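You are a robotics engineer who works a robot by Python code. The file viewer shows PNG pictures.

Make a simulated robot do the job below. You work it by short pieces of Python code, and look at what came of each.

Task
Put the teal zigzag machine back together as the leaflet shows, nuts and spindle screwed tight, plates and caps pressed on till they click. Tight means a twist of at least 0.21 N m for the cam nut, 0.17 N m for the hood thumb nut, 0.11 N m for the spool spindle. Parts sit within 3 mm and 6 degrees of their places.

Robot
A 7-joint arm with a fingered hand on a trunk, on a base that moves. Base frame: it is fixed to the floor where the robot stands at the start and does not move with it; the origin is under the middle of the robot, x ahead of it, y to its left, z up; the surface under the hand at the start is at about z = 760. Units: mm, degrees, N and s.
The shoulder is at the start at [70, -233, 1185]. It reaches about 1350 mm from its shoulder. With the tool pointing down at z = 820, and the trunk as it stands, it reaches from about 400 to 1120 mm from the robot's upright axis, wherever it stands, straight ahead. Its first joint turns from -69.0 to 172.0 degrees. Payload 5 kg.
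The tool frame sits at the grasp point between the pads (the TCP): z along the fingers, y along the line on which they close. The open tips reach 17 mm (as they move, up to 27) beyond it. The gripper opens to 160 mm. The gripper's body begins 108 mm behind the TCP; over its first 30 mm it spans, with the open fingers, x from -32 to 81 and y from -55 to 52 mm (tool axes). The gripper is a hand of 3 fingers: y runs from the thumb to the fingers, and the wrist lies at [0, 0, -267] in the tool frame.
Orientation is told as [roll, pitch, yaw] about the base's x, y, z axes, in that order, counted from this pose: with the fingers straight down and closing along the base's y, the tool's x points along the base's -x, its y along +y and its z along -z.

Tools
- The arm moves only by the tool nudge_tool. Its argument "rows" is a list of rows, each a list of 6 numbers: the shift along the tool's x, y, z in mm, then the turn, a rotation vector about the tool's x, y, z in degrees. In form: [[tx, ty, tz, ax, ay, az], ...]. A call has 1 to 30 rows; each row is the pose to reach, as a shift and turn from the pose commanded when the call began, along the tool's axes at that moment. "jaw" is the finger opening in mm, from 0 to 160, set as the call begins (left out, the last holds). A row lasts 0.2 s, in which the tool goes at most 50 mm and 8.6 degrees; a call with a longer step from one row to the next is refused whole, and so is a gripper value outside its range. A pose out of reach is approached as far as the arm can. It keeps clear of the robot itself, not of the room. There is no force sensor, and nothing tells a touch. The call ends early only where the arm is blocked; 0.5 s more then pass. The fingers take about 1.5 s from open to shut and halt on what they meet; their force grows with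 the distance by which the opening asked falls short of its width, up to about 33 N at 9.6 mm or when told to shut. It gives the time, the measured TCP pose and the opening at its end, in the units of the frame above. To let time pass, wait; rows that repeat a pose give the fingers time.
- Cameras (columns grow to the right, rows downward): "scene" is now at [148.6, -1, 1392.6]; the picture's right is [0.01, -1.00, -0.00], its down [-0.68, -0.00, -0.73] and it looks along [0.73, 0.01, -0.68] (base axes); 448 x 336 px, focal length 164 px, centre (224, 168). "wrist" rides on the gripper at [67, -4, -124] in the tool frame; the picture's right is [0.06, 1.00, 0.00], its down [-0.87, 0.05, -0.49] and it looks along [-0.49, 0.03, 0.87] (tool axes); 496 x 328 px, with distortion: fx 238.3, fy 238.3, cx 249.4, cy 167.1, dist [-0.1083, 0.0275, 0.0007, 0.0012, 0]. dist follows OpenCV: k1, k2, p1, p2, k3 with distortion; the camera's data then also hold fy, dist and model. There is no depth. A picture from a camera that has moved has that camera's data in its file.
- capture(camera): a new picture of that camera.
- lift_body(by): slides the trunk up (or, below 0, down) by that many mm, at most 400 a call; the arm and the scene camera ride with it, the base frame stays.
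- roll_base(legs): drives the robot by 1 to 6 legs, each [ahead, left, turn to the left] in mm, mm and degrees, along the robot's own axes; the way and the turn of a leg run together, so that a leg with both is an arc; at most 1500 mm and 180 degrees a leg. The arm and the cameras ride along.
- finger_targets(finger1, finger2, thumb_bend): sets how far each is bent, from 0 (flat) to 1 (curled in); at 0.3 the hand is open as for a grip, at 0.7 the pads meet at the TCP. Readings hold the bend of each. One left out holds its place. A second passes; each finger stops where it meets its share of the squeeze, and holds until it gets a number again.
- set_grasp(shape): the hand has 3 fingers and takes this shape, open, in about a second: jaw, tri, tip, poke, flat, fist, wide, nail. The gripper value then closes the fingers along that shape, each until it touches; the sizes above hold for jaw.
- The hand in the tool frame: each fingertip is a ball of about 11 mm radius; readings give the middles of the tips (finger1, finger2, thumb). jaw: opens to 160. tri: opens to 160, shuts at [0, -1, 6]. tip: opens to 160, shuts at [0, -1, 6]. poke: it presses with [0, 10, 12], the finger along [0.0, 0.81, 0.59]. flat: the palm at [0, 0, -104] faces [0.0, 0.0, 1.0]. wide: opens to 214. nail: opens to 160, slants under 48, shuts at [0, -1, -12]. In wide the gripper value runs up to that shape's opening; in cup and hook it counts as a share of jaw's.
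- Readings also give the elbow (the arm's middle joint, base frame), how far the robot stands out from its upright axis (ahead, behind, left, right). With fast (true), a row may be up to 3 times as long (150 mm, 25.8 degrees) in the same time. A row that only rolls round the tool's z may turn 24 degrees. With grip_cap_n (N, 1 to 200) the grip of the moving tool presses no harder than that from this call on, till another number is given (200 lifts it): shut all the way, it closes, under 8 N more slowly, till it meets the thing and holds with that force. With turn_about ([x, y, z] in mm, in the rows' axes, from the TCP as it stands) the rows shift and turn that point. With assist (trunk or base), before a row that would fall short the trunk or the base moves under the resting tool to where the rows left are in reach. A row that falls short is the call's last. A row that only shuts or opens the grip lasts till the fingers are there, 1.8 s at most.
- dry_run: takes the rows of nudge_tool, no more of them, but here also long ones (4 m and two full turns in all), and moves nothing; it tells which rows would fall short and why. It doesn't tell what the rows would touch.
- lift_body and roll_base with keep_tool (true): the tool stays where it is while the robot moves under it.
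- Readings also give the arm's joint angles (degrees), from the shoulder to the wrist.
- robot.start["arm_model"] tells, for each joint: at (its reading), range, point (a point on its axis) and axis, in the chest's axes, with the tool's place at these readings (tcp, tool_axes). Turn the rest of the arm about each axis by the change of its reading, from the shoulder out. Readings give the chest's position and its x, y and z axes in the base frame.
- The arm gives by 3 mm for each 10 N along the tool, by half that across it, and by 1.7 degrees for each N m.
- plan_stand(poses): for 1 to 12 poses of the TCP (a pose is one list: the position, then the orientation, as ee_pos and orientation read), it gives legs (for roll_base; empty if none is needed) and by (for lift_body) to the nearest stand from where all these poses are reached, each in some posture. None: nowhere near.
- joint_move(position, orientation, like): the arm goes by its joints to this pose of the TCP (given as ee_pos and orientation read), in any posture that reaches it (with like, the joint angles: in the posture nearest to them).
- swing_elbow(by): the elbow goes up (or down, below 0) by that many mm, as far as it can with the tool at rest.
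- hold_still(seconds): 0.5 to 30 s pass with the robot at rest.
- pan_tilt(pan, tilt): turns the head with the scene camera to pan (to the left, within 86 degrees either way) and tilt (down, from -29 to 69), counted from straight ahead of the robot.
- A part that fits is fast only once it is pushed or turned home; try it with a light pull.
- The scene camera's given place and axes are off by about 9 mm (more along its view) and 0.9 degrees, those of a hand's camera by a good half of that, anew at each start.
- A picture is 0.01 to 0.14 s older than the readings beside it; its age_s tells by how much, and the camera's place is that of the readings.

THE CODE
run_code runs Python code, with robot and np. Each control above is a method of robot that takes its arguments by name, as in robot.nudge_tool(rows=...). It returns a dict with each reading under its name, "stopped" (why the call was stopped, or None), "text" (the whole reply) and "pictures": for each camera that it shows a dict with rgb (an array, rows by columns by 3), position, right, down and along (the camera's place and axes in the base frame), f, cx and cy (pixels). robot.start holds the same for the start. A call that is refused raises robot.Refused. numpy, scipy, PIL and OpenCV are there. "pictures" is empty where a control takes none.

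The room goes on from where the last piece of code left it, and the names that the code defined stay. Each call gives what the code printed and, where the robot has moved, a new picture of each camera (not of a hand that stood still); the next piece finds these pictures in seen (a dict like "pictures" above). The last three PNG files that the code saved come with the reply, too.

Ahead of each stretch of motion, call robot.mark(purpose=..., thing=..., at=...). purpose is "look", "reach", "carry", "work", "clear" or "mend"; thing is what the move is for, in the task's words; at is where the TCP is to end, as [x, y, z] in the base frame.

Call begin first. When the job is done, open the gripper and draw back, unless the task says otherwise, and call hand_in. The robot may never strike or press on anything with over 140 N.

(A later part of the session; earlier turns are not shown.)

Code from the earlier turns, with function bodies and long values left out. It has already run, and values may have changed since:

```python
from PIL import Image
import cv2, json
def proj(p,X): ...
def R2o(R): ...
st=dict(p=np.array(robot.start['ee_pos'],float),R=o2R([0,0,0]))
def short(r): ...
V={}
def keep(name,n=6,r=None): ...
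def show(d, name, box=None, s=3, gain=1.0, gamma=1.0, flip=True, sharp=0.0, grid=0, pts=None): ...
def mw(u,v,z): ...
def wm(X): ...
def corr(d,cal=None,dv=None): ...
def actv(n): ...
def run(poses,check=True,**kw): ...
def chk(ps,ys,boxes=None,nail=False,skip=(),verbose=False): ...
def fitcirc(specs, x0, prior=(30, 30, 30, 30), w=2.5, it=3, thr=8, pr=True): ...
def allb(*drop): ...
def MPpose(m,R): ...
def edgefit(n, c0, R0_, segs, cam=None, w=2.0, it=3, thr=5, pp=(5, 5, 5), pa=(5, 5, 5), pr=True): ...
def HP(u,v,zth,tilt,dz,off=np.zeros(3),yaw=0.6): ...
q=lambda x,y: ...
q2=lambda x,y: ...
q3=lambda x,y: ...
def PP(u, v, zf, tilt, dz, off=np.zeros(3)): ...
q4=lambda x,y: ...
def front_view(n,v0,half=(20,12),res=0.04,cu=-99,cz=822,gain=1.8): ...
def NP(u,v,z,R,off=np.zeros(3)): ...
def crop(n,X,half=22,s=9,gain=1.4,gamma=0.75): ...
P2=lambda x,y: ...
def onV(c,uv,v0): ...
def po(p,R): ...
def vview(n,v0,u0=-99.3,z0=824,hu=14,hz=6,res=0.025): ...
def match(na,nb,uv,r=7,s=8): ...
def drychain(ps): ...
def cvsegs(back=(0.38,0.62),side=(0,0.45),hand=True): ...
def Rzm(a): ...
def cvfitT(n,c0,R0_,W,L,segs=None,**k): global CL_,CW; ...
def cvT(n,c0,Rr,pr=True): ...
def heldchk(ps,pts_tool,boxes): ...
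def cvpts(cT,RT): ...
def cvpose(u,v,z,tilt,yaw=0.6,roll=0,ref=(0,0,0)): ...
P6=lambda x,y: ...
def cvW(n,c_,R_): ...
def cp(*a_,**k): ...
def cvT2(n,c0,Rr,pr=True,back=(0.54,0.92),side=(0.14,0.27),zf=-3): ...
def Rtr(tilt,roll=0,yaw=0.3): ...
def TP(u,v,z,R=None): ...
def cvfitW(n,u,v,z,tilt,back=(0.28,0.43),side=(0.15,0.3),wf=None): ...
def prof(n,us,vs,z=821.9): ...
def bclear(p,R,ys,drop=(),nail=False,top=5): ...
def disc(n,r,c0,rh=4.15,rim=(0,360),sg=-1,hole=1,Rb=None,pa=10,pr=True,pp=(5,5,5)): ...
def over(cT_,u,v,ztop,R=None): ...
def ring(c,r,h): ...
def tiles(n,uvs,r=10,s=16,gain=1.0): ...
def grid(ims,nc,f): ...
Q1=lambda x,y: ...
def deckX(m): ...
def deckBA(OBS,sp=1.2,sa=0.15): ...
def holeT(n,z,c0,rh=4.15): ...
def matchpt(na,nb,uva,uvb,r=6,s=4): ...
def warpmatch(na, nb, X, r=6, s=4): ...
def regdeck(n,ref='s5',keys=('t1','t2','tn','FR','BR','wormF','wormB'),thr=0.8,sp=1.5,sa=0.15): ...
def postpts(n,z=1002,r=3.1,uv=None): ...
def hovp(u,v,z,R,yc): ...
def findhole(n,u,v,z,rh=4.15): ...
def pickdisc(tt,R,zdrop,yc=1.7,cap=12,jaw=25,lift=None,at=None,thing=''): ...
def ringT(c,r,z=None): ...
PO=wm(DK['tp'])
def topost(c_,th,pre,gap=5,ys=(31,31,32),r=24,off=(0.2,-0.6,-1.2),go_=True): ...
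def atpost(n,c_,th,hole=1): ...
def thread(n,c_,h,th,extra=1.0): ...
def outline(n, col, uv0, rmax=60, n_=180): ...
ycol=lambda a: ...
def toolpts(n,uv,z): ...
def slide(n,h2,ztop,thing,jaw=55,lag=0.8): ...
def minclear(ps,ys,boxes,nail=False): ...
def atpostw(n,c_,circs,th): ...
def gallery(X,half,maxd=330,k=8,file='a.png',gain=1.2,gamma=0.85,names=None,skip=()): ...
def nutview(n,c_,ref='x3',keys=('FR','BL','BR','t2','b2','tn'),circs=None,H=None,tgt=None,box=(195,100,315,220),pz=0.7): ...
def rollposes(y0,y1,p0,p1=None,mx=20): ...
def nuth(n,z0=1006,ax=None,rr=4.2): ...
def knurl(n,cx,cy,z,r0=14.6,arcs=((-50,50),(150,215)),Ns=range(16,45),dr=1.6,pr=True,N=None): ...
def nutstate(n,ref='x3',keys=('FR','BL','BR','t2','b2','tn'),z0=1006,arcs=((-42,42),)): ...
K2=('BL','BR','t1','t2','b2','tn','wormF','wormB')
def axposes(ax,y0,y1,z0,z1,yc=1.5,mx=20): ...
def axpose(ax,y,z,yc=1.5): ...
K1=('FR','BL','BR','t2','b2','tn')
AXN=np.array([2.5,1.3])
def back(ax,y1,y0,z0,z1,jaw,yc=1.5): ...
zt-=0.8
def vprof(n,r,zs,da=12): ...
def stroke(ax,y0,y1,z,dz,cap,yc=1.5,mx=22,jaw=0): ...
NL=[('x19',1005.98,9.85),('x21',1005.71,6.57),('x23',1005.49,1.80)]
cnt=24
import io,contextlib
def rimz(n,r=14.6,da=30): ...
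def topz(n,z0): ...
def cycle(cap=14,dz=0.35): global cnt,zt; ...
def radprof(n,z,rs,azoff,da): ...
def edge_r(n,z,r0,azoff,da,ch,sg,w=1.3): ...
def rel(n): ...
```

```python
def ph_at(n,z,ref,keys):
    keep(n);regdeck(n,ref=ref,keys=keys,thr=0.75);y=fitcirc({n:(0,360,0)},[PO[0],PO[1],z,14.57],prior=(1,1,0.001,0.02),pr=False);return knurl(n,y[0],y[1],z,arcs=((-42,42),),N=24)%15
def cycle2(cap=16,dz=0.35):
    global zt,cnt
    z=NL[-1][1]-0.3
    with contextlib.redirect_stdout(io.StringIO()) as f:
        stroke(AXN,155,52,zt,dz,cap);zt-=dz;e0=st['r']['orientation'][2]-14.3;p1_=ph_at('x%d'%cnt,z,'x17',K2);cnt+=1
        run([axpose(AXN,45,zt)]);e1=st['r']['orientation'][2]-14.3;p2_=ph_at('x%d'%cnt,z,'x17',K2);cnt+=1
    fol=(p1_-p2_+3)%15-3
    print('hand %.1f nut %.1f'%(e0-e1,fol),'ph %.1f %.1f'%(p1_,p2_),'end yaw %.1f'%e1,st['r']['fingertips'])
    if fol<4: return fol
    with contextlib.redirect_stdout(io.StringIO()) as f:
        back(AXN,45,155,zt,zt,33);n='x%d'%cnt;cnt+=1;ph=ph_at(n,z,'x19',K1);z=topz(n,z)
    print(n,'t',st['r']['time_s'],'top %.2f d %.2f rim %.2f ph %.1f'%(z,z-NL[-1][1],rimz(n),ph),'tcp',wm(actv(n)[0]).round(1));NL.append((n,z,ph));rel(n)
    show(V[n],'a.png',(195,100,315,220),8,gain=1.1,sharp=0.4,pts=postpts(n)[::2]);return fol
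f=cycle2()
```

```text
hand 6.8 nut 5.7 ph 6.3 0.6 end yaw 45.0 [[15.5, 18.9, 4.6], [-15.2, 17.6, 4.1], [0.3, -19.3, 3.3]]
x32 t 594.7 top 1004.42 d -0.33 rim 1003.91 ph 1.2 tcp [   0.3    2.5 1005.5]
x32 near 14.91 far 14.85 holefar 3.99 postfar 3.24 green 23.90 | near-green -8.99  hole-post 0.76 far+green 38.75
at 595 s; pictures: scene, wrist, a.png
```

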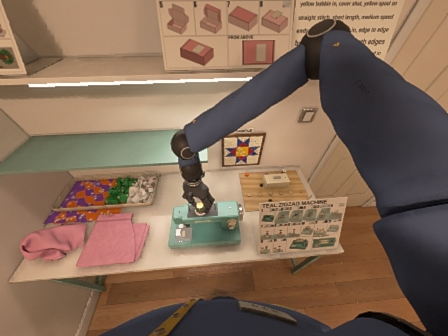

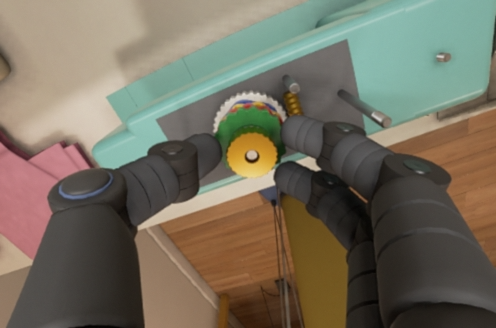

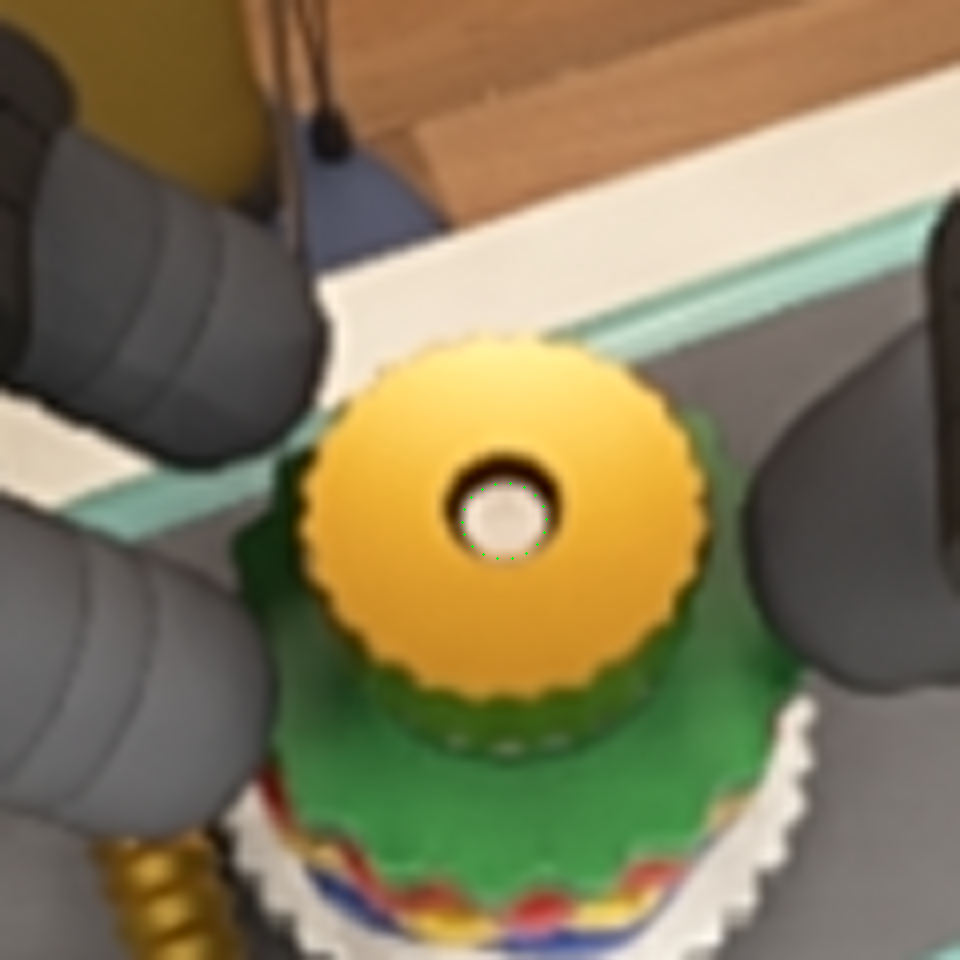

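```python
def hp(n): return edge_r(n,1005,4.1,180,35,(1,0,0),1,1.1)-edge_r(n,1002,3.1,180,30,(0,0,1),-1,0.9)
def cycle(cap=16,znew=None):
    global zt,cnt
    z=NL[-1][1]-0.3;z1=zt if znew is None else znew
    with contextlib.redirect_stdout(io.StringIO()) as f:
        stroke(AXN,155,45,zt,0,cap);e1=st['r']['orientation'][2]-14.3;tips=st['r']['fingertips'];keep('x%d'%cnt);cnt+=1
        back(AXN,45,155,zt,z1,33);zt=z1;n='x%d'%cnt;cnt+=1;ph=ph_at(n,z,'x19',K1);z=topz(n,z)
    d=hp(n)-hp(NL[-1][0]);dz=z-NL[-1][1]
    print(n,'t',st['r']['time_s'],'top %.2f d %.2f rim %.2f hp %.2f dhp %.2f'%(z,dz,rimz(n),hp(n),d),'ph %.1f'%ph,'end yaw %.1f'%e1,tips,'tcp',wm(actv(n)[0]).round(1));NL.append((n,z,ph))
    show(V[n],'a.png',(195,100,315,220),8,gain=1.1,sharp=0.4,pts=postpts(n)[::2]);return 0.5*(dz+d/0.47)
print(zt,[round(hp(n),2) for n,_,_ in NL])
zt=1007.2
run([axpose(AXN,155,zt)])
for i in range(4):
    if cycle()>-0.1: break
```

```text
1006.0 [np.float64(1.86), np.float64(1.64), np.float64(1.42), np.float64(1.16), np.float64(1.08), np.float64(0.9), np.float64(0.68)]
t=595.0 pos=[515.1, 308.7, 1005.6] ori=[0.1, -0.1, 169.1] w=33.4 stop=None err [ 0.5  1.  -1.6] [-0.08  0.12 -0.2 ]
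x34 t 604.3 top 1003.83 d -0.59 rim 1003.88 hp 0.61 dhp -0.07 ph 11.5 end yaw 44.6 [[15.1, 23.5, 6.4], [-14.6, 22.4, 6.0], [0.3, -22.3, 4.5]] tcp [   0.4    1.7 1007.8]
x36 t 609.4 top 1003.97 d 0.14 rim 1003.42 hp 0.42 dhp -0.19 ph 13.9 end yaw 44.4 [[15.1, 17.2, 5.7], [-14.9, 16.0, 5.0], [-0.2, -22.7, 4.0]] tcp [   0.5    2.6 1007.4]
x38 t 614.4 top 1003.50 d -0.48 rim 1003.16 hp 0.26 dhp -0.16 ph 14.0 end yaw 44.5 [[14.7, 17.3, 6.1], [-14.7, 16.5, 5.4], [-0.6, -21.9, 4.1]] tcp [   0.8    3.3 1007.9]
x40 t 619.4 top 1003.00 d -0.50 rim 1003.00 hp 0.26 dhp 0.00 ph 4.1 end yaw 44.7 [[14.6, 14.6, 6.0], [-15.0, 15.4, 4.1], [-0.2, -20.3, 4.6]] tcp [   1.2    2.4 1007.5]
at 619 s; pictures: scene, wrist, a.png
```

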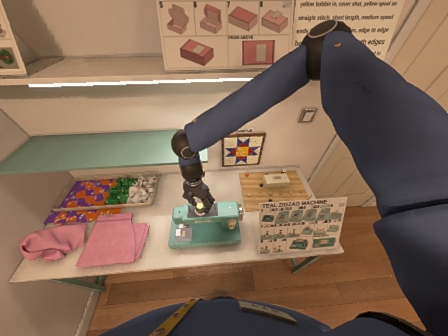

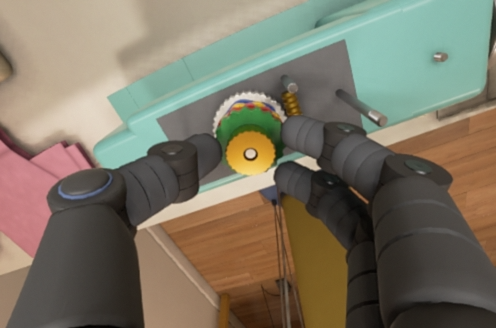

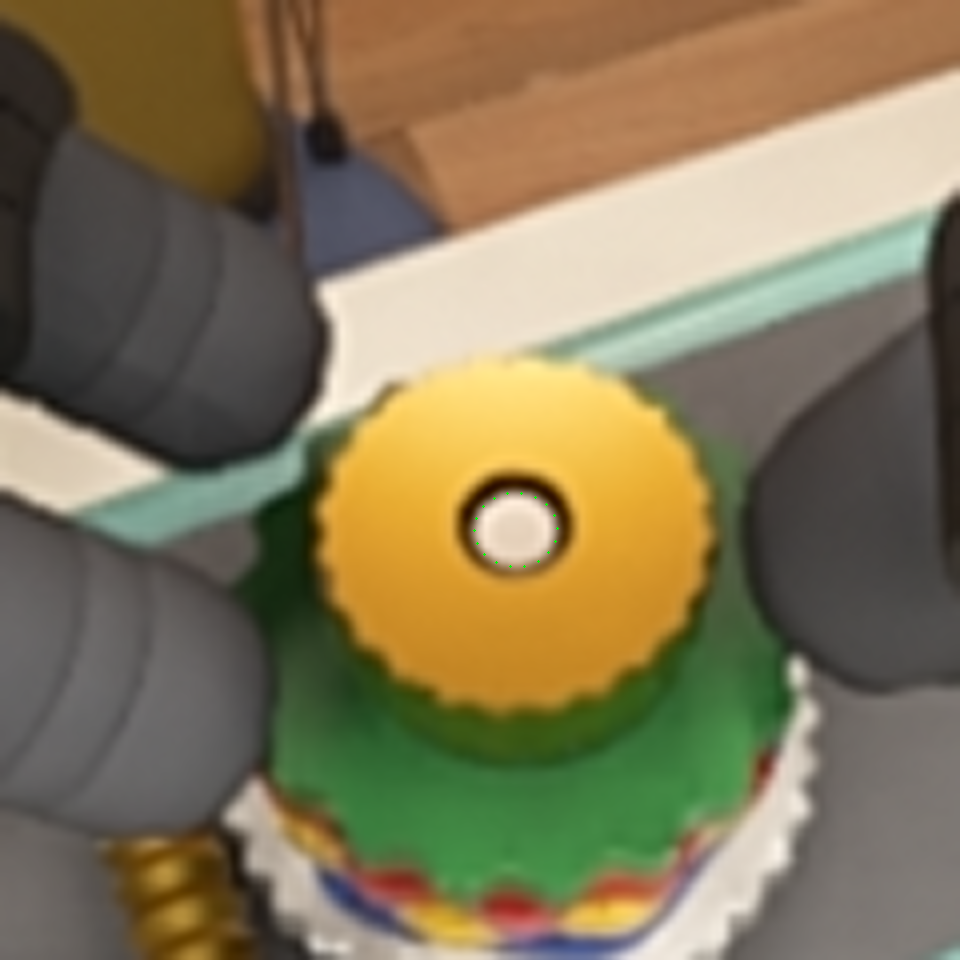

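```python
f=cycle2(cap=16,dz=0.4)
if f>=4: f=cycle2(cap=16,dz=0.2)
```

```text
hand 7.2 nut 6.5 ph 4.3 12.8 end yaw 44.6 [[14.8, 17.0, 6.2], [-15.2, 16.2, 5.6], [-0.5, -22.4, 3.4]]
x43 t 624.9 top 1002.99 d -0.00 rim 1002.86 ph 13.3 tcp [   0.6    2.7 1007.9]
x43 near 15.27 far 14.03 holefar 3.62 postfar 3.22 green 23.47 | near-green -8.21  hole-post 0.40 far+green 37.51
hand 6.8 nut 6.9 ph 4.1 12.2 end yaw 44.9 [[15.0, 17.2, 5.5], [-14.4, 17.2, 5.3], [0.4, -22.0, 4.3]]
x46 t 630.6 top 1002.65 d -0.35 rim 1002.20 ph 12.7 tcp [   0.3    2.7 1006.6]
x46 near 15.35 far 13.87 holefar 3.59 postfar 3.18 green 23.56 | near-green -8.21  hole-post 0.42 far+green 37.43
at 631 s; pictures: scene, wrist, a.png
```

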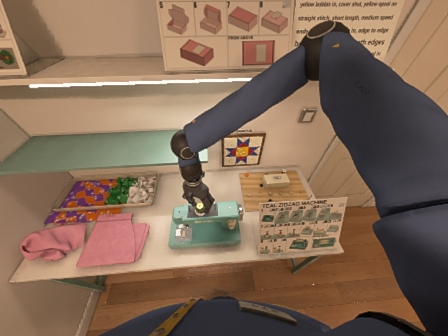

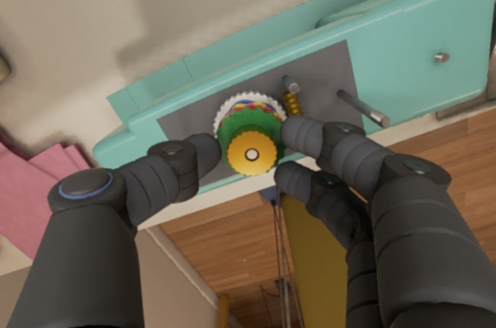

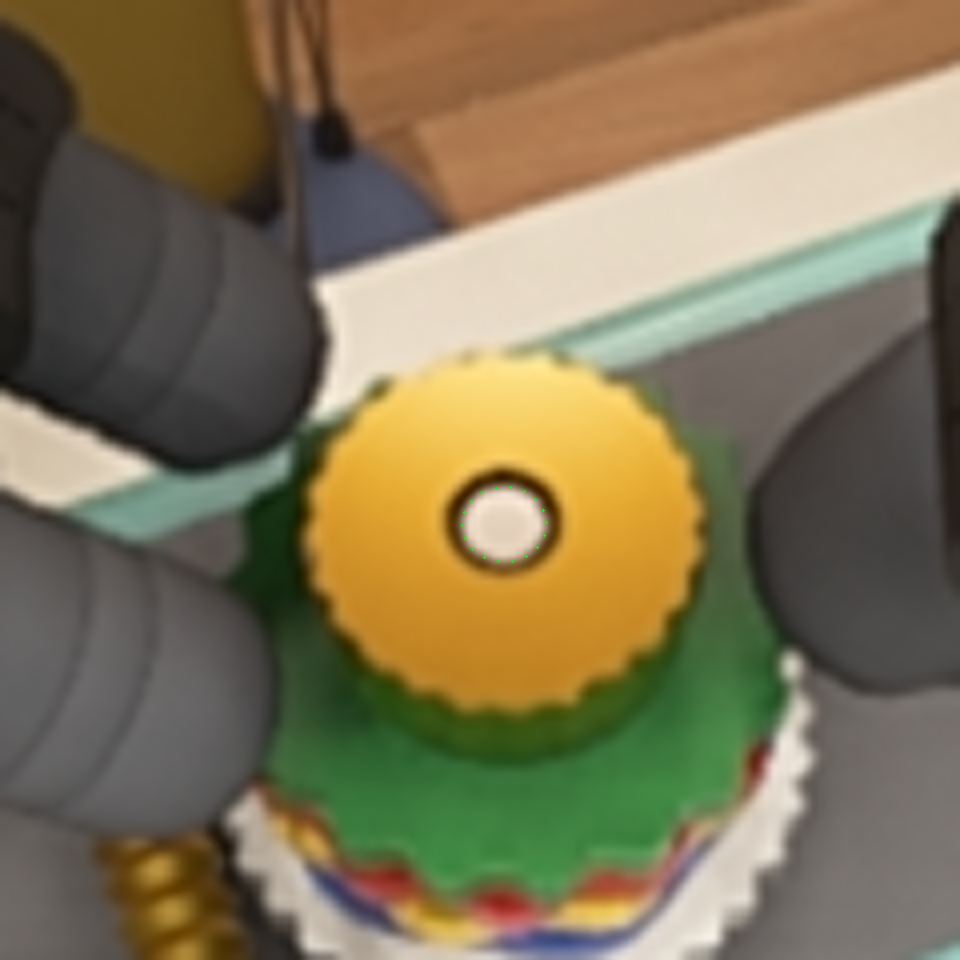

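```python
for i in range(3):
    f=cycle2(cap=16,dz=0.1)
    if f<4: break
print(zt)
```

```text
hand 6.8 nut 6.9 ph 9.2 2.3 end yaw 45.5 [[15.4, 15.5, 4.9], [-14.9, 15.2, 6.4], [0.3, -10.8, -0.6]]
x49 t 636.3 top 1002.66 d 0.01 rim 1002.38 ph 5.4 tcp [   0.7    3.2 1006.9]
x49 near 15.35 far 13.89 holefar 3.54 postfar 3.22 green 23.60 | near-green -8.26  hole-post 0.31 far+green 37.49
hand 7.2 nut 3.2 ph 15.0 11.8 end yaw 45.0 [[14.9, 5.5, 2.8], [-14.8, 18.7, 7.1], [-0.2, -11.1, 0.4]]
1006.4
at 639 s; pictures: scene, wrist, a.png
```

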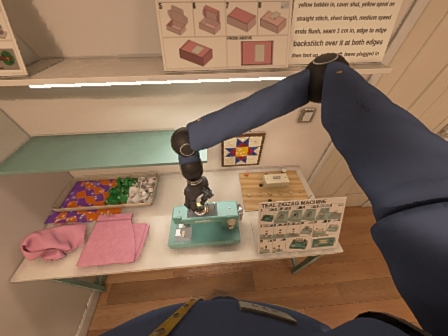

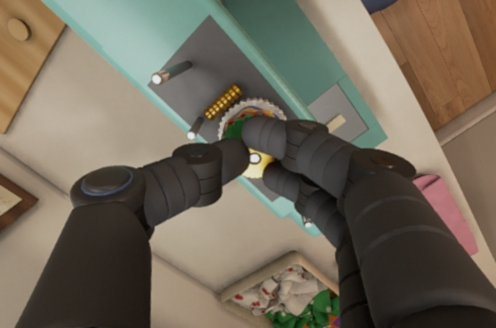

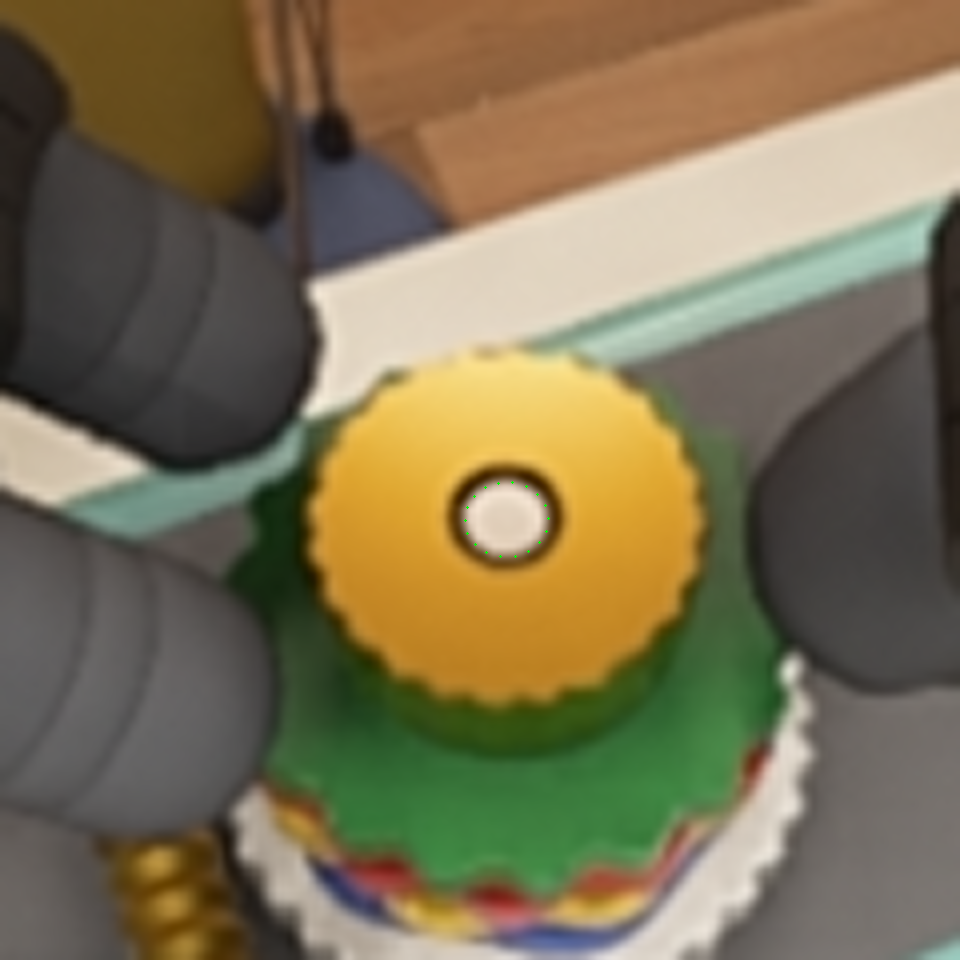

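```python
L=[]
for n in ('x44','x45','x47','x48','x50','x51'):
    show(V[n],'t.png',(195,100,315,215),4,gain=1.2,gamma=0.85,sharp=0.4);im=np.array(Image.open('t.png'));cv2.putText(im,n,(4,16),0,0.6,(255,255,0),1);L.append(im)
    p,R=actv(n);print(n,V[n]['tips'].tolist(),'cam yaw %.2f'%(R2o(R)[2]-14.3),'meas %.2f'%(R2o(V[n]['meas'][1])[2]-14.3),'cmd %.1f'%(R2o(V[n]['cmd'][1])[2]-14.3),wm(p).round(1))
Image.fromarray(np.vstack([np.hstack(L[:3]),np.hstack(L[3:])])).save('a.png')
```

```text
x44 [[15.0, 17.2, 5.5], [-14.4, 17.2, 5.3], [0.4, -22.0, 4.3]] cam yaw 51.89 meas 51.70 cmd 52.0 [   3.6    3.6 1005.8]
x45 [[15.0, 17.2, 5.5], [-14.4, 17.2, 5.3], [0.4, -22.0, 4.3]] cam yaw 44.96 meas 44.90 cmd 45.0 [   3.4    2.8 1007.4]
x47 [[15.4, 15.5, 4.9], [-14.9, 15.2, 6.4], [0.3, -10.8, -0.6]] cam yaw 52.40 meas 52.30 cmd 52.0 [   4.1    4.6 1012.6]
x48 [[15.4, 15.5, 4.9], [-14.9, 15.2, 6.4], [0.3, -10.8, -0.6]] cam yaw 45.44 meas 45.50 cmd 45.0 [   4.3    4.7 1012.1]
x50 [[14.8, 5.6, 2.7], [-15.5, 20.1, 7.5], [-0.2, -11.1, 0.4]] cam yaw 52.19 meas 52.20 cmd 52.0 [   9.3    2.3 1012.7]
x51 [[14.9, 5.5, 2.8], [-14.8, 18.7, 7.1], [-0.2, -11.1, 0.4]] cam yaw 45.14 meas 45.00 cmd 45.0 [   8.9    0.5 1014.4]
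at 639 s; pictures: t.png, a.png
```

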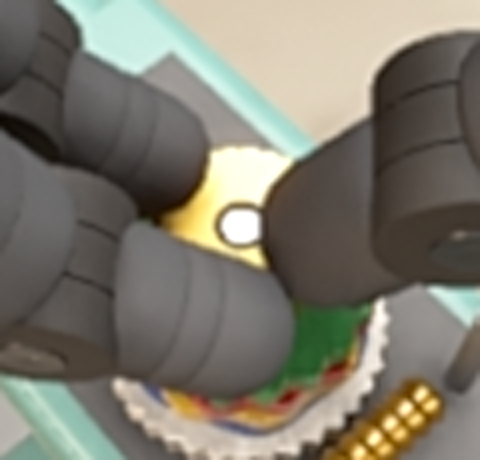

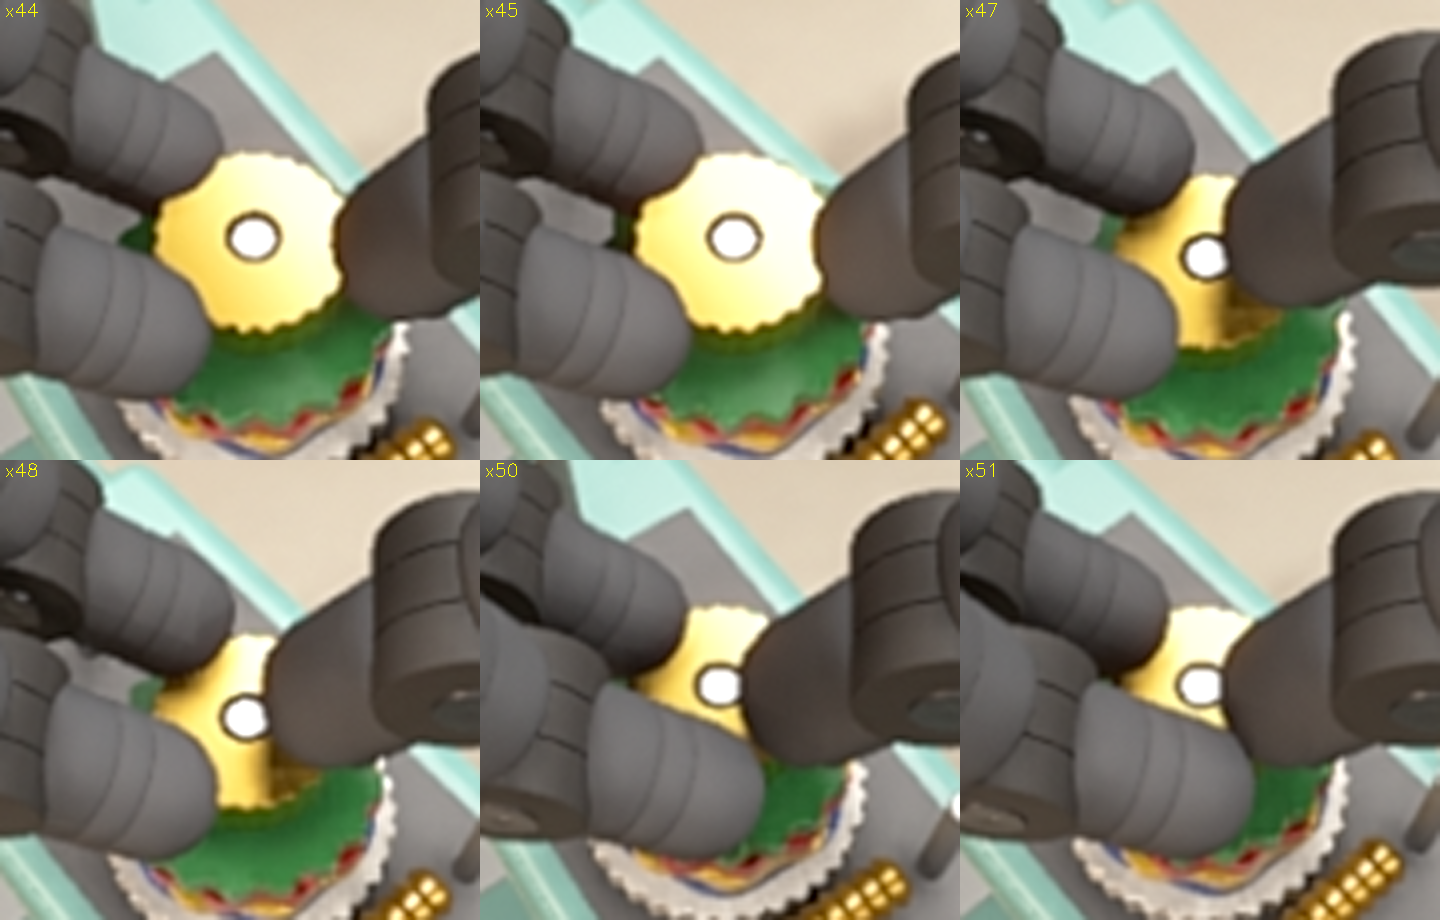

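```python
robot.mark(purpose='work',thing='cam nut',at=list(axpose(AXN,45,1004.5)[0]))
back(AXN,45,155,zt,1006.2,33);n='x52';ph=ph_at(n,1002.3,'x19',K1);z=topz(n,1002.3);print(z,rimz(n),ph);NL.append((n,z,ph))
show(V[n],'a.png',(195,100,315,220),8,gain=1.1,sharp=0.4,pts=postpts(n)[::2])
zt=1004.3
run([axpose(AXN,155,zt)]);run([axpose(AXN,155,zt)],jaw=0,grip_cap_n=16);print(st['r']['fingertips'])
ph=ph_at('x53',1002.3,'x19',K1);print(wm(actv('x53')[0]))
show(V['x53'],'b.png',(195,100,315,220),8,gain=1.1,sharp=0.4)
```

```text
t=641.9 pos=[514.6, 307.8, 1006.2] ori=[-0.2, 0.0, 169.3] w=31.7 stop=None err [0.  0.1 0. ] [ 0.2  -0.04  0.  ]
x52 dv [-1.    1.03  0.93 -0.05  0.06  0.  ] {'FR': 0.96, 'BL': 1.0, 'BR': 1.0, 't2': 0.97, 'b2': 1.0, 'tn': 0.97} res [ 0.3  0.5  0.1 -0.  -0.2 -0.1 -0.   0.1 -0.1 -0.1  0.  -0.1]
x52 N 24 phase 12.71 (mod 15.00) amp 2022 top [(25, 2160), (26, 2157), (24, 2022), (27, 2019)] hand yaw 162.7
1002.4562964497586 1001.8872699171233 12.708345506172218
t=642.3 pos=[515.3, 307.3, 1004.9] ori=[-0.2, -0.1, 169.0] w=31.7 stop=None err [ 0.7 -0.4  0.6] [ 0.22  0.06 -0.3 ]
t=643.4 pos=[515.3, 310.9, 1007.1] ori=[0.0, 0.0, 169.2] w=16.2 stop=None err [0.7 3.2 2.8] [ 0.   0.  -0.1]
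[[15.0, 23.1, 6.9], [-15.0, 23.2, 6.2], [0.2, -19.1, 6.2]]
x53 dv [-1.04  0.1   1.19  0.09 -0.01  0.03] {'FR': 0.46, 'BL': 1.0, 'BR': 1.0, 't2': 0.94, 'b2': 0.99, 'tn': 0.97} res [ 0.   0.  -0.1 -0.   0.1  0.1 -0.1 -0.1  0.  -0. ]
x53 N 24 phase 8.76 (mod 15.00) amp 1872 top [(24, 1872), (25, 1859), (23, 1743), (26, 1710)] hand yaw 165.0
[  -1.43    3.25 1007.25]
at 643 s; pictures: scene, wrist, a.png, b.png
```

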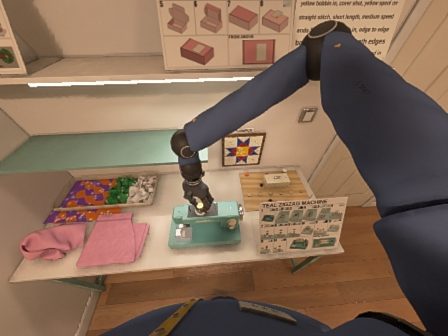

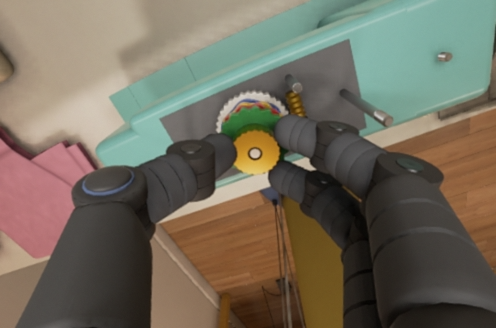

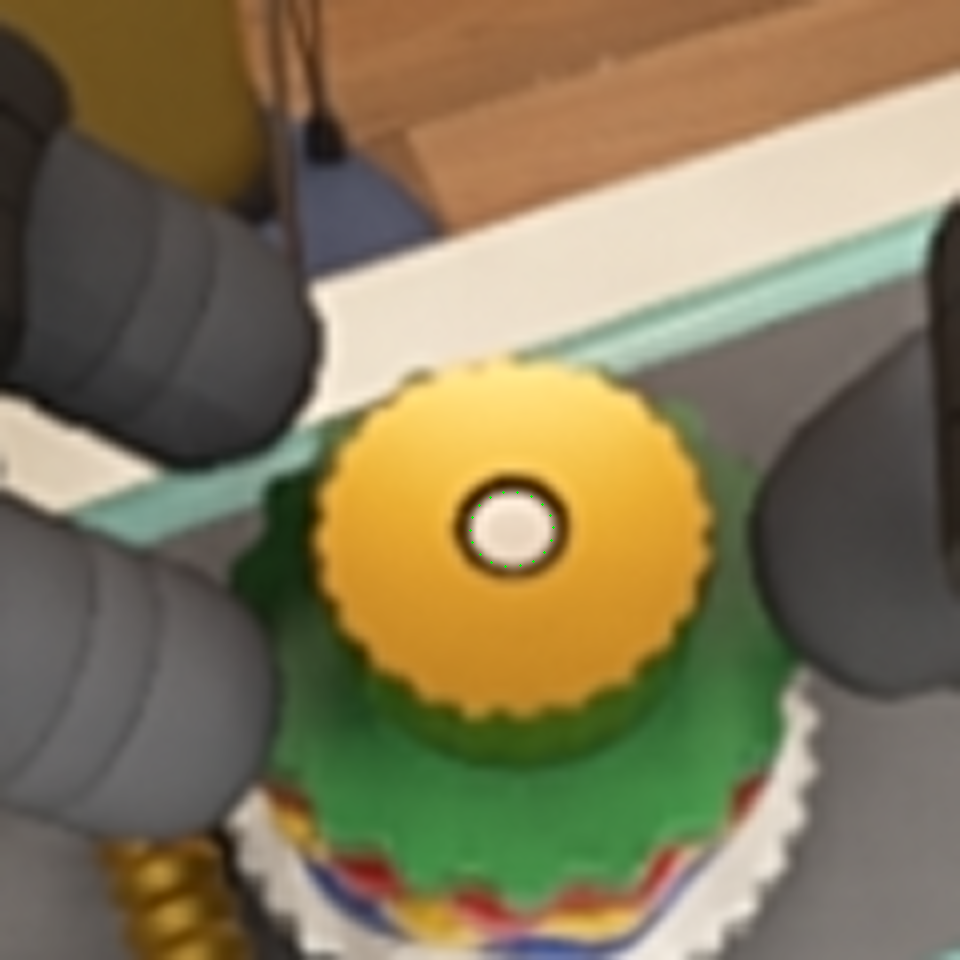

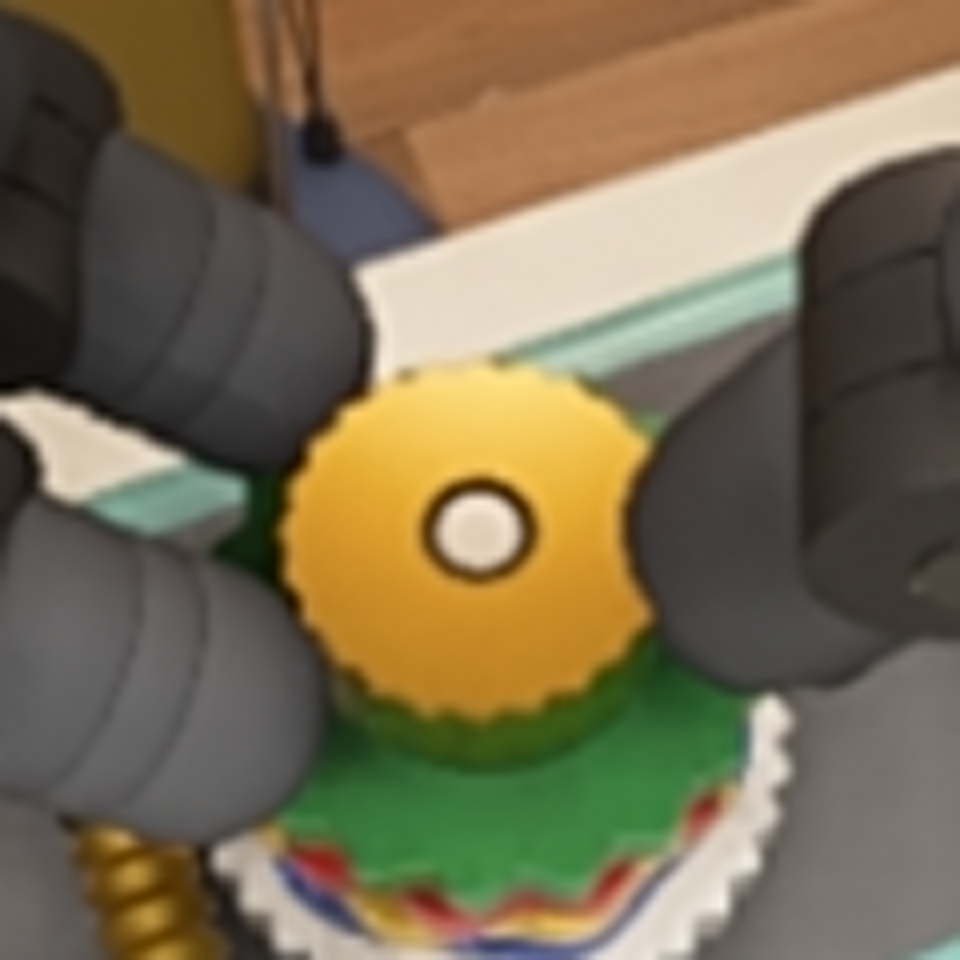

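```python
def quiet(f,*a,**k):
    with contextlib.redirect_stdout(io.StringIO()): return f(*a,**k)
def phT(n,z=1002.3,r=14.57,ax=None,N=24,da=33):
    ax=PO if ax is None else ax
    keep(n);V[n]['dv']=np.zeros(6);y=fitcirc({n:(0,360,0)},[ax[0],ax[1],z,3.6],prior=(3,3,0.001,0.5),pr=False,w=4)
    ph=knurl(n,y[0],y[1],z,r0=r,arcs=((-da,da),),N=N,pr=False)%(360/N);p,R=actv(n)
    return ph,R.T@(mw(y[0],y[1],z)-p)
zt=1006.6
run([axpose(AXN,155,zt)],jaw=29);run([axpose(AXN,155,zt)],jaw=0,grip_cap_n=11);print(st['r']['fingertips'])
ph0,t_=phT('y0');y0=155;print(ph0,t_)
def substep(n,y1,dz=0):
    global ph0,y0,zt
    quiet(run,axposes(AXN,y0,y1,zt,zt-dz,mx=24) if abs(y1-y0)>10 else [axpose(AXN,y1,zt-dz)]);zt-=dz;ph,t_=phT(n);r_=st['r']
    mv_=(ph0-ph+2)%15-2;print(n,'hand',y0-y1,'(mod15 %.1f)'%((y0-y1)%15),'nut(mod15) %.1f'%mv_,'yaw err %.1f'%(r_['orientation'][2]-14.3-y1),'z err %.1f'%(r_['ee_pos'][2]-zt),r_['fingertips'],t_.round(1));ph0,y0=ph,y1;return mv_
m=substep('y1',147.5)
if m>5: m=substep('y2',110)
show(V['y2' if 'y2' in V else 'y1'],'a.png',(195,100,315,220),8,gain=1.1,sharp=0.4)
```

```text
t=644.3 pos=[515.3, 307.0, 1005.9] ori=[0.1, 0.0, 169.1] w=28.3 stop=None err [ 0.7 -0.7 -0.7] [-0.1   0.02 -0.2 ]
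t=645.4 pos=[514.3, 307.8, 1007.7] ori=[0.2, 0.0, 169.3] w=12.8 stop=None err [-0.3  0.1  1.1] [-0.2   0.04  0.  ]
[[15.5, 16.4, 6.8], [-14.7, 12.7, 6.7], [0.7, -24.5, 5.2]]
0.9789720220075959 [1.63 1.14 4.95]
y1 hand 7.5 (mod15 7.5) nut(mod15) 4.9 yaw err -0.1 z err 3.8 [[15.7, 12.6, 5.6], [-16.0, 12.1, 5.6], [-0.3, -17.1, 2.2]] [0.8 0.9 7.4]
at 646 s; pictures: scene, wrist, a.png
```

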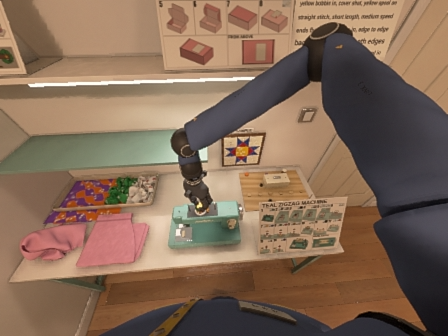

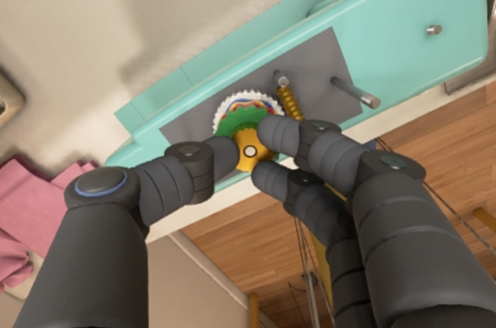

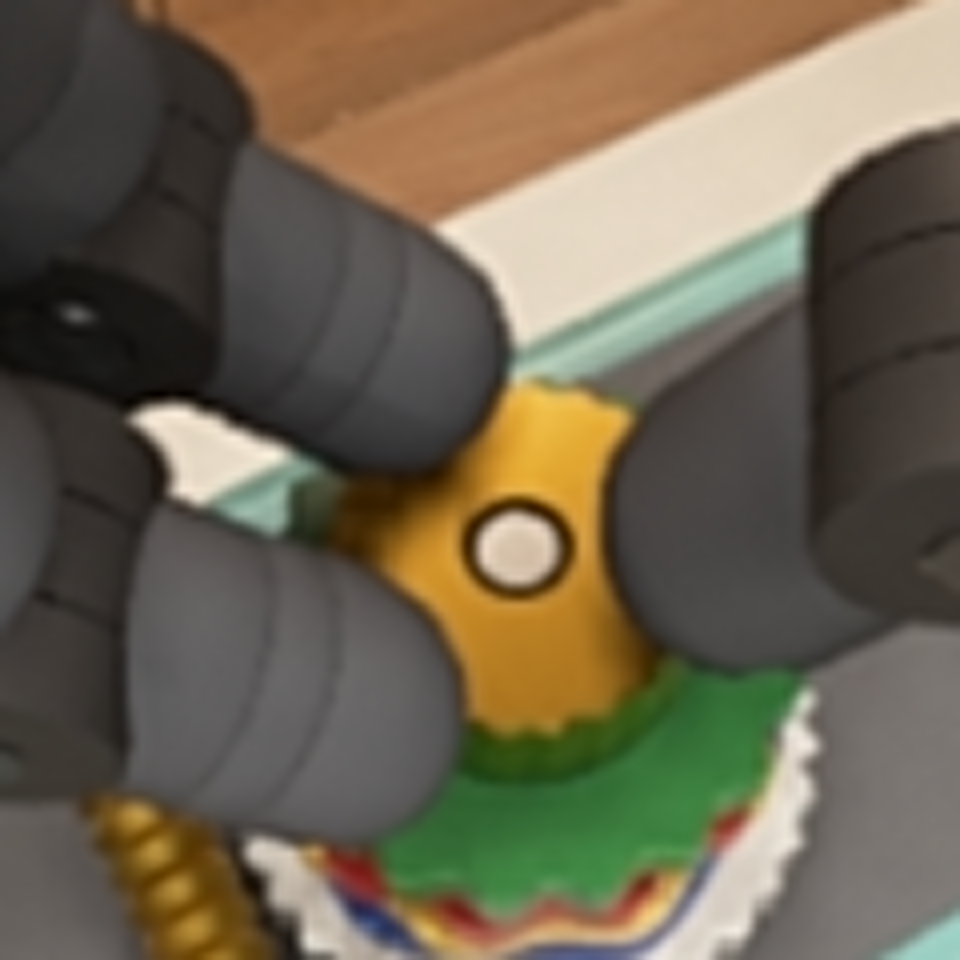

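```python
robot.mark(purpose='mend',thing='cam nut',at=list(axpose(AXN,140,993,1.0)[0]))
run([(st['p'].copy(),st['R']),axpose(AXN,140,1009,1.0)],jaw=34)
chk([axpose(AXN,140,1009,1.0)],(60,60,62),allb('post','stack'));chk([axpose(AXN,140,1009,1.0)],(45,45,47),allb('post','stack'))
r=robot.set_grasp(shape='nail');print(short(r))
run([axpose(AXN,140,z,1.0) for z in (1007,1005,1003,1001,999,997.5)],jaw=30,grip_cap_n=12);print(st['r']['fingertips'])
assert st['r']['gripper_width']<45
zt=992.6
run([axpose(AXN,148,zt,1.0)])
ph,t_=phT('y3');print(ph,t_)
show(V['y3'],'a.png',(195,100,315,220),8,gain=1.1,sharp=0.4)
```

```text
t=648.2 pos=[515.1, 307.3, 1008.8] ori=[0.0, -0.3, 154.3] w=35.3 stop=None err [ 0.35  0.17 -0.2 ] [ 0.13  0.27 -0.  ]
1 rows [(17.1, 'stud2', 'f10', 0), (23.8, 'stud1', 'th0', 0), (28.7, 'worm', 'f10', 0), (35.2, 'arm', 'th0', 0), (39.8, 'head', 'th0', 0), (41.8, 'pin', 'f10', 0), (58.5, 'col', 'f10', 0)]
1 rows [(15.7, 'stud2', 'f11', 0), (16.7, 'stud1', 'th0', 0), (24.5, 'worm', 'f10', 0), (29.5, 'pin', 'f10', 0), (35.3, 'arm', 'th0', 0), (45.0, 'head', 'th0', 0), (67.4, 'col', 'f10', 0)]
t=649.1 pos=[515.3, 307.3, 1008.9] ori=[0.1, -0.3, 154.4] w=158.6 stop=None
t=650.8 pos=[517.0, 306.3, 996.7] ori=[0.1, -0.3, 154.4] w=65.7 stop=None err [ 2.25 -0.83 -0.8 ] [0.04 0.31 0.1 ]
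[[14.5, 35.8, -7.8], [-14.9, 32.5, -9.4], [-0.4, -51.4, 4.5]]
Traceback (most recent call last):
  File "code496", line 6, in <module>
    assert st['r']['gripper_width']<45
           ^^^^^^^^^^^^^^^^^^^^^^^^^^^
AssertionError
at 651 s; pictures: scene, wrist
```

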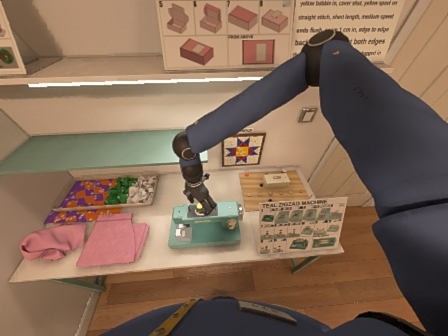

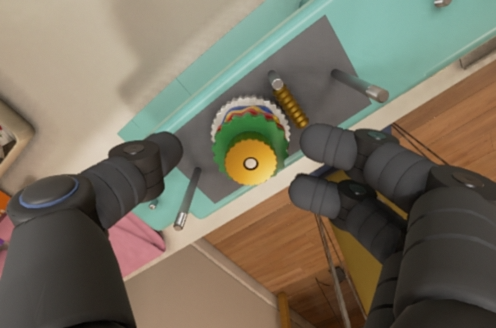

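```python
zt=992.8
run([axpose(AXN,140,z,1.0) for z in (996.5,995.5,994,zt)],jaw=30);print(st['r']['fingertips'])
ph,t_=phT('y3');print(ph,t_,V['y3']['tips'])
show(V['y3'],'a.png',(195,100,315,220),8,gain=1.1,sharp=0.4)
```

```text
t=652.6 pos=[515.7, 307.1, 993.7] ori=[0.1, -0.3, 154.4] w=30.8 stop=None err [ 0.95 -0.03  0.9 ] [0.04 0.31 0.1 ]
[[15.2, 26.9, -12.2], [-15.0, 25.8, -11.8], [-0.2, -26.9, -12.4]]
11.482354486894907 [-0.36  0.69 -9.14] [[ 15.2  26.9 -12.2]
 [-15.   25.8 -11.8]
 [ -0.2 -26.9 -12.4]]
at 653 s; pictures: scene, wrist, a.png
```

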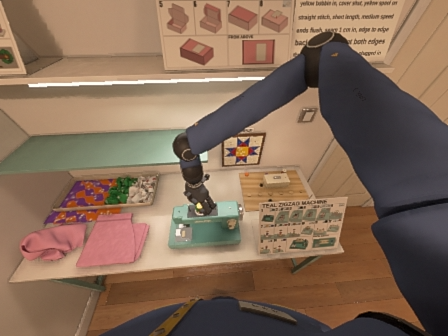

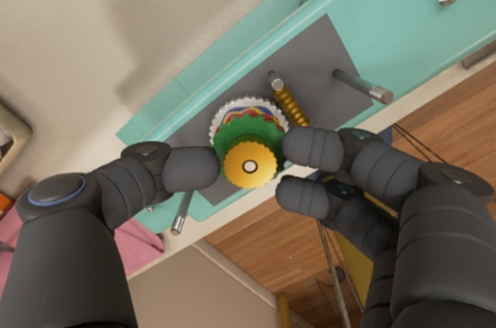

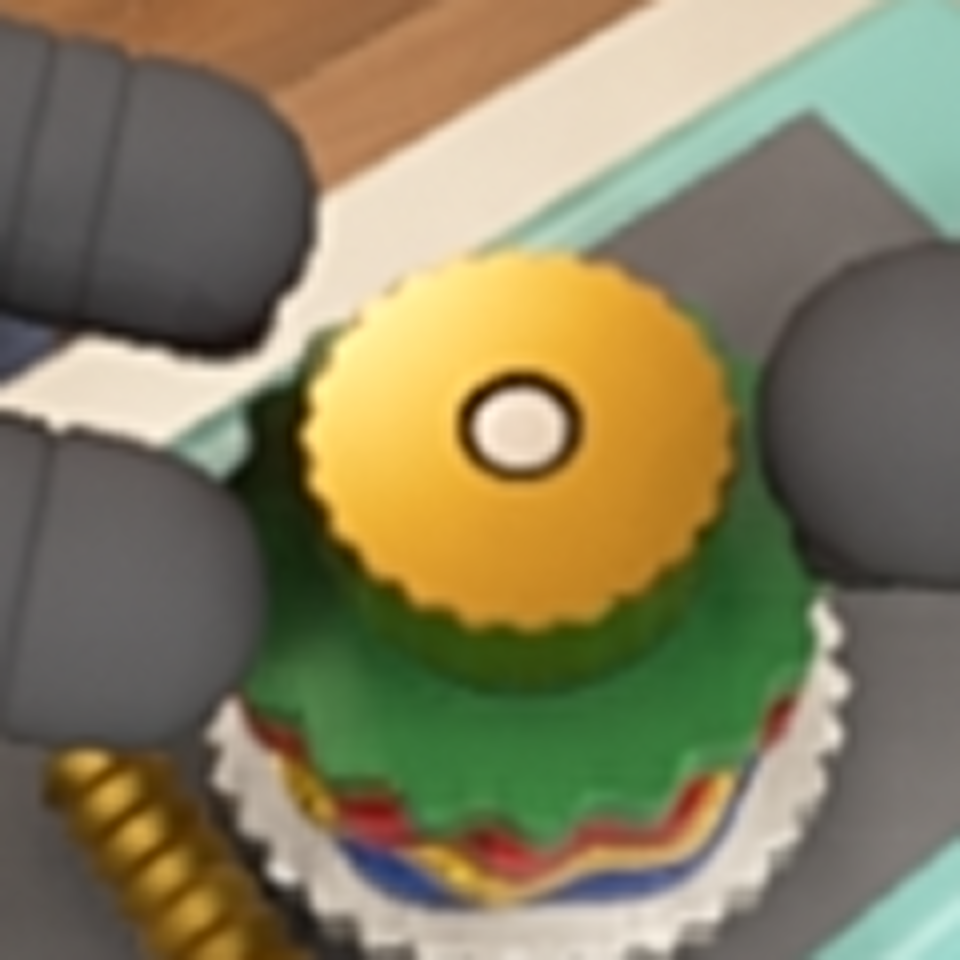

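```python
YC=1.0
def substep(n,y1,dz=0,**kw):
    global ph0,y0,zt
    quiet(run,axposes(AXN,y0,y1,zt,zt-dz,YC,mx=24) if abs(y1-y0)>10 else [axpose(AXN,y1,zt-dz,YC)],**kw);zt-=dz;ph,t_=phT(n);r_=st['r']
    mv_=(ph0-ph+2)%15-2;print(n,'hand',y0-y1,'(mod15 %.1f)'%((y0-y1)%15),'nut(mod15) %.1f'%mv_,'yaw err %.1f'%(r_['orientation'][2]-14.3-y1),'z err %.1f'%(r_['ee_pos'][2]-zt),r_['fingertips'],t_.round(1));ph0,y0=ph,y1
    show(V[n],'a.png',(195,100,315,220),8,gain=1.1,sharp=0.4);return mv_
robot.mark(purpose='work',thing='cam nut',at=list(st['p']))
zt=991.8
run([axpose(AXN,140,zt,YC)]*2,jaw=0,grip_cap_n=16);print(st['r']['fingertips'])
ph0,t_=phT('y4');y0=140;print(ph0,t_)
m=substep('y5',132.5)
if m>5: m=substep('y6',95)
if 5<m<9: m=substep('y7',57.5)
```

```text
t=653.9 pos=[515.2, 307.5, 991.4] ori=[0.1, -0.3, 154.4] w=18.2 stop=None err [ 0.45  0.37 -0.4 ] [0.04 0.31 0.1 ]
[[14.6, 19.6, -12.2], [-15.5, 17.4, -12.4], [0.1, -22.6, -14.4]]
11.56017096771393 [  0.26   0.77 -10.79]
y5 hand 7.5 (mod15 7.5) nut(mod15) 0.8 yaw err 0.4 z err 1.2 [[14.9, 17.4, -11.1], [-14.4, 19.0, -10.3], [0.1, -22.6, -14.4]] [ -0.5   1.1 -10.7]
at 655 s; pictures: scene, wrist, a.png
```

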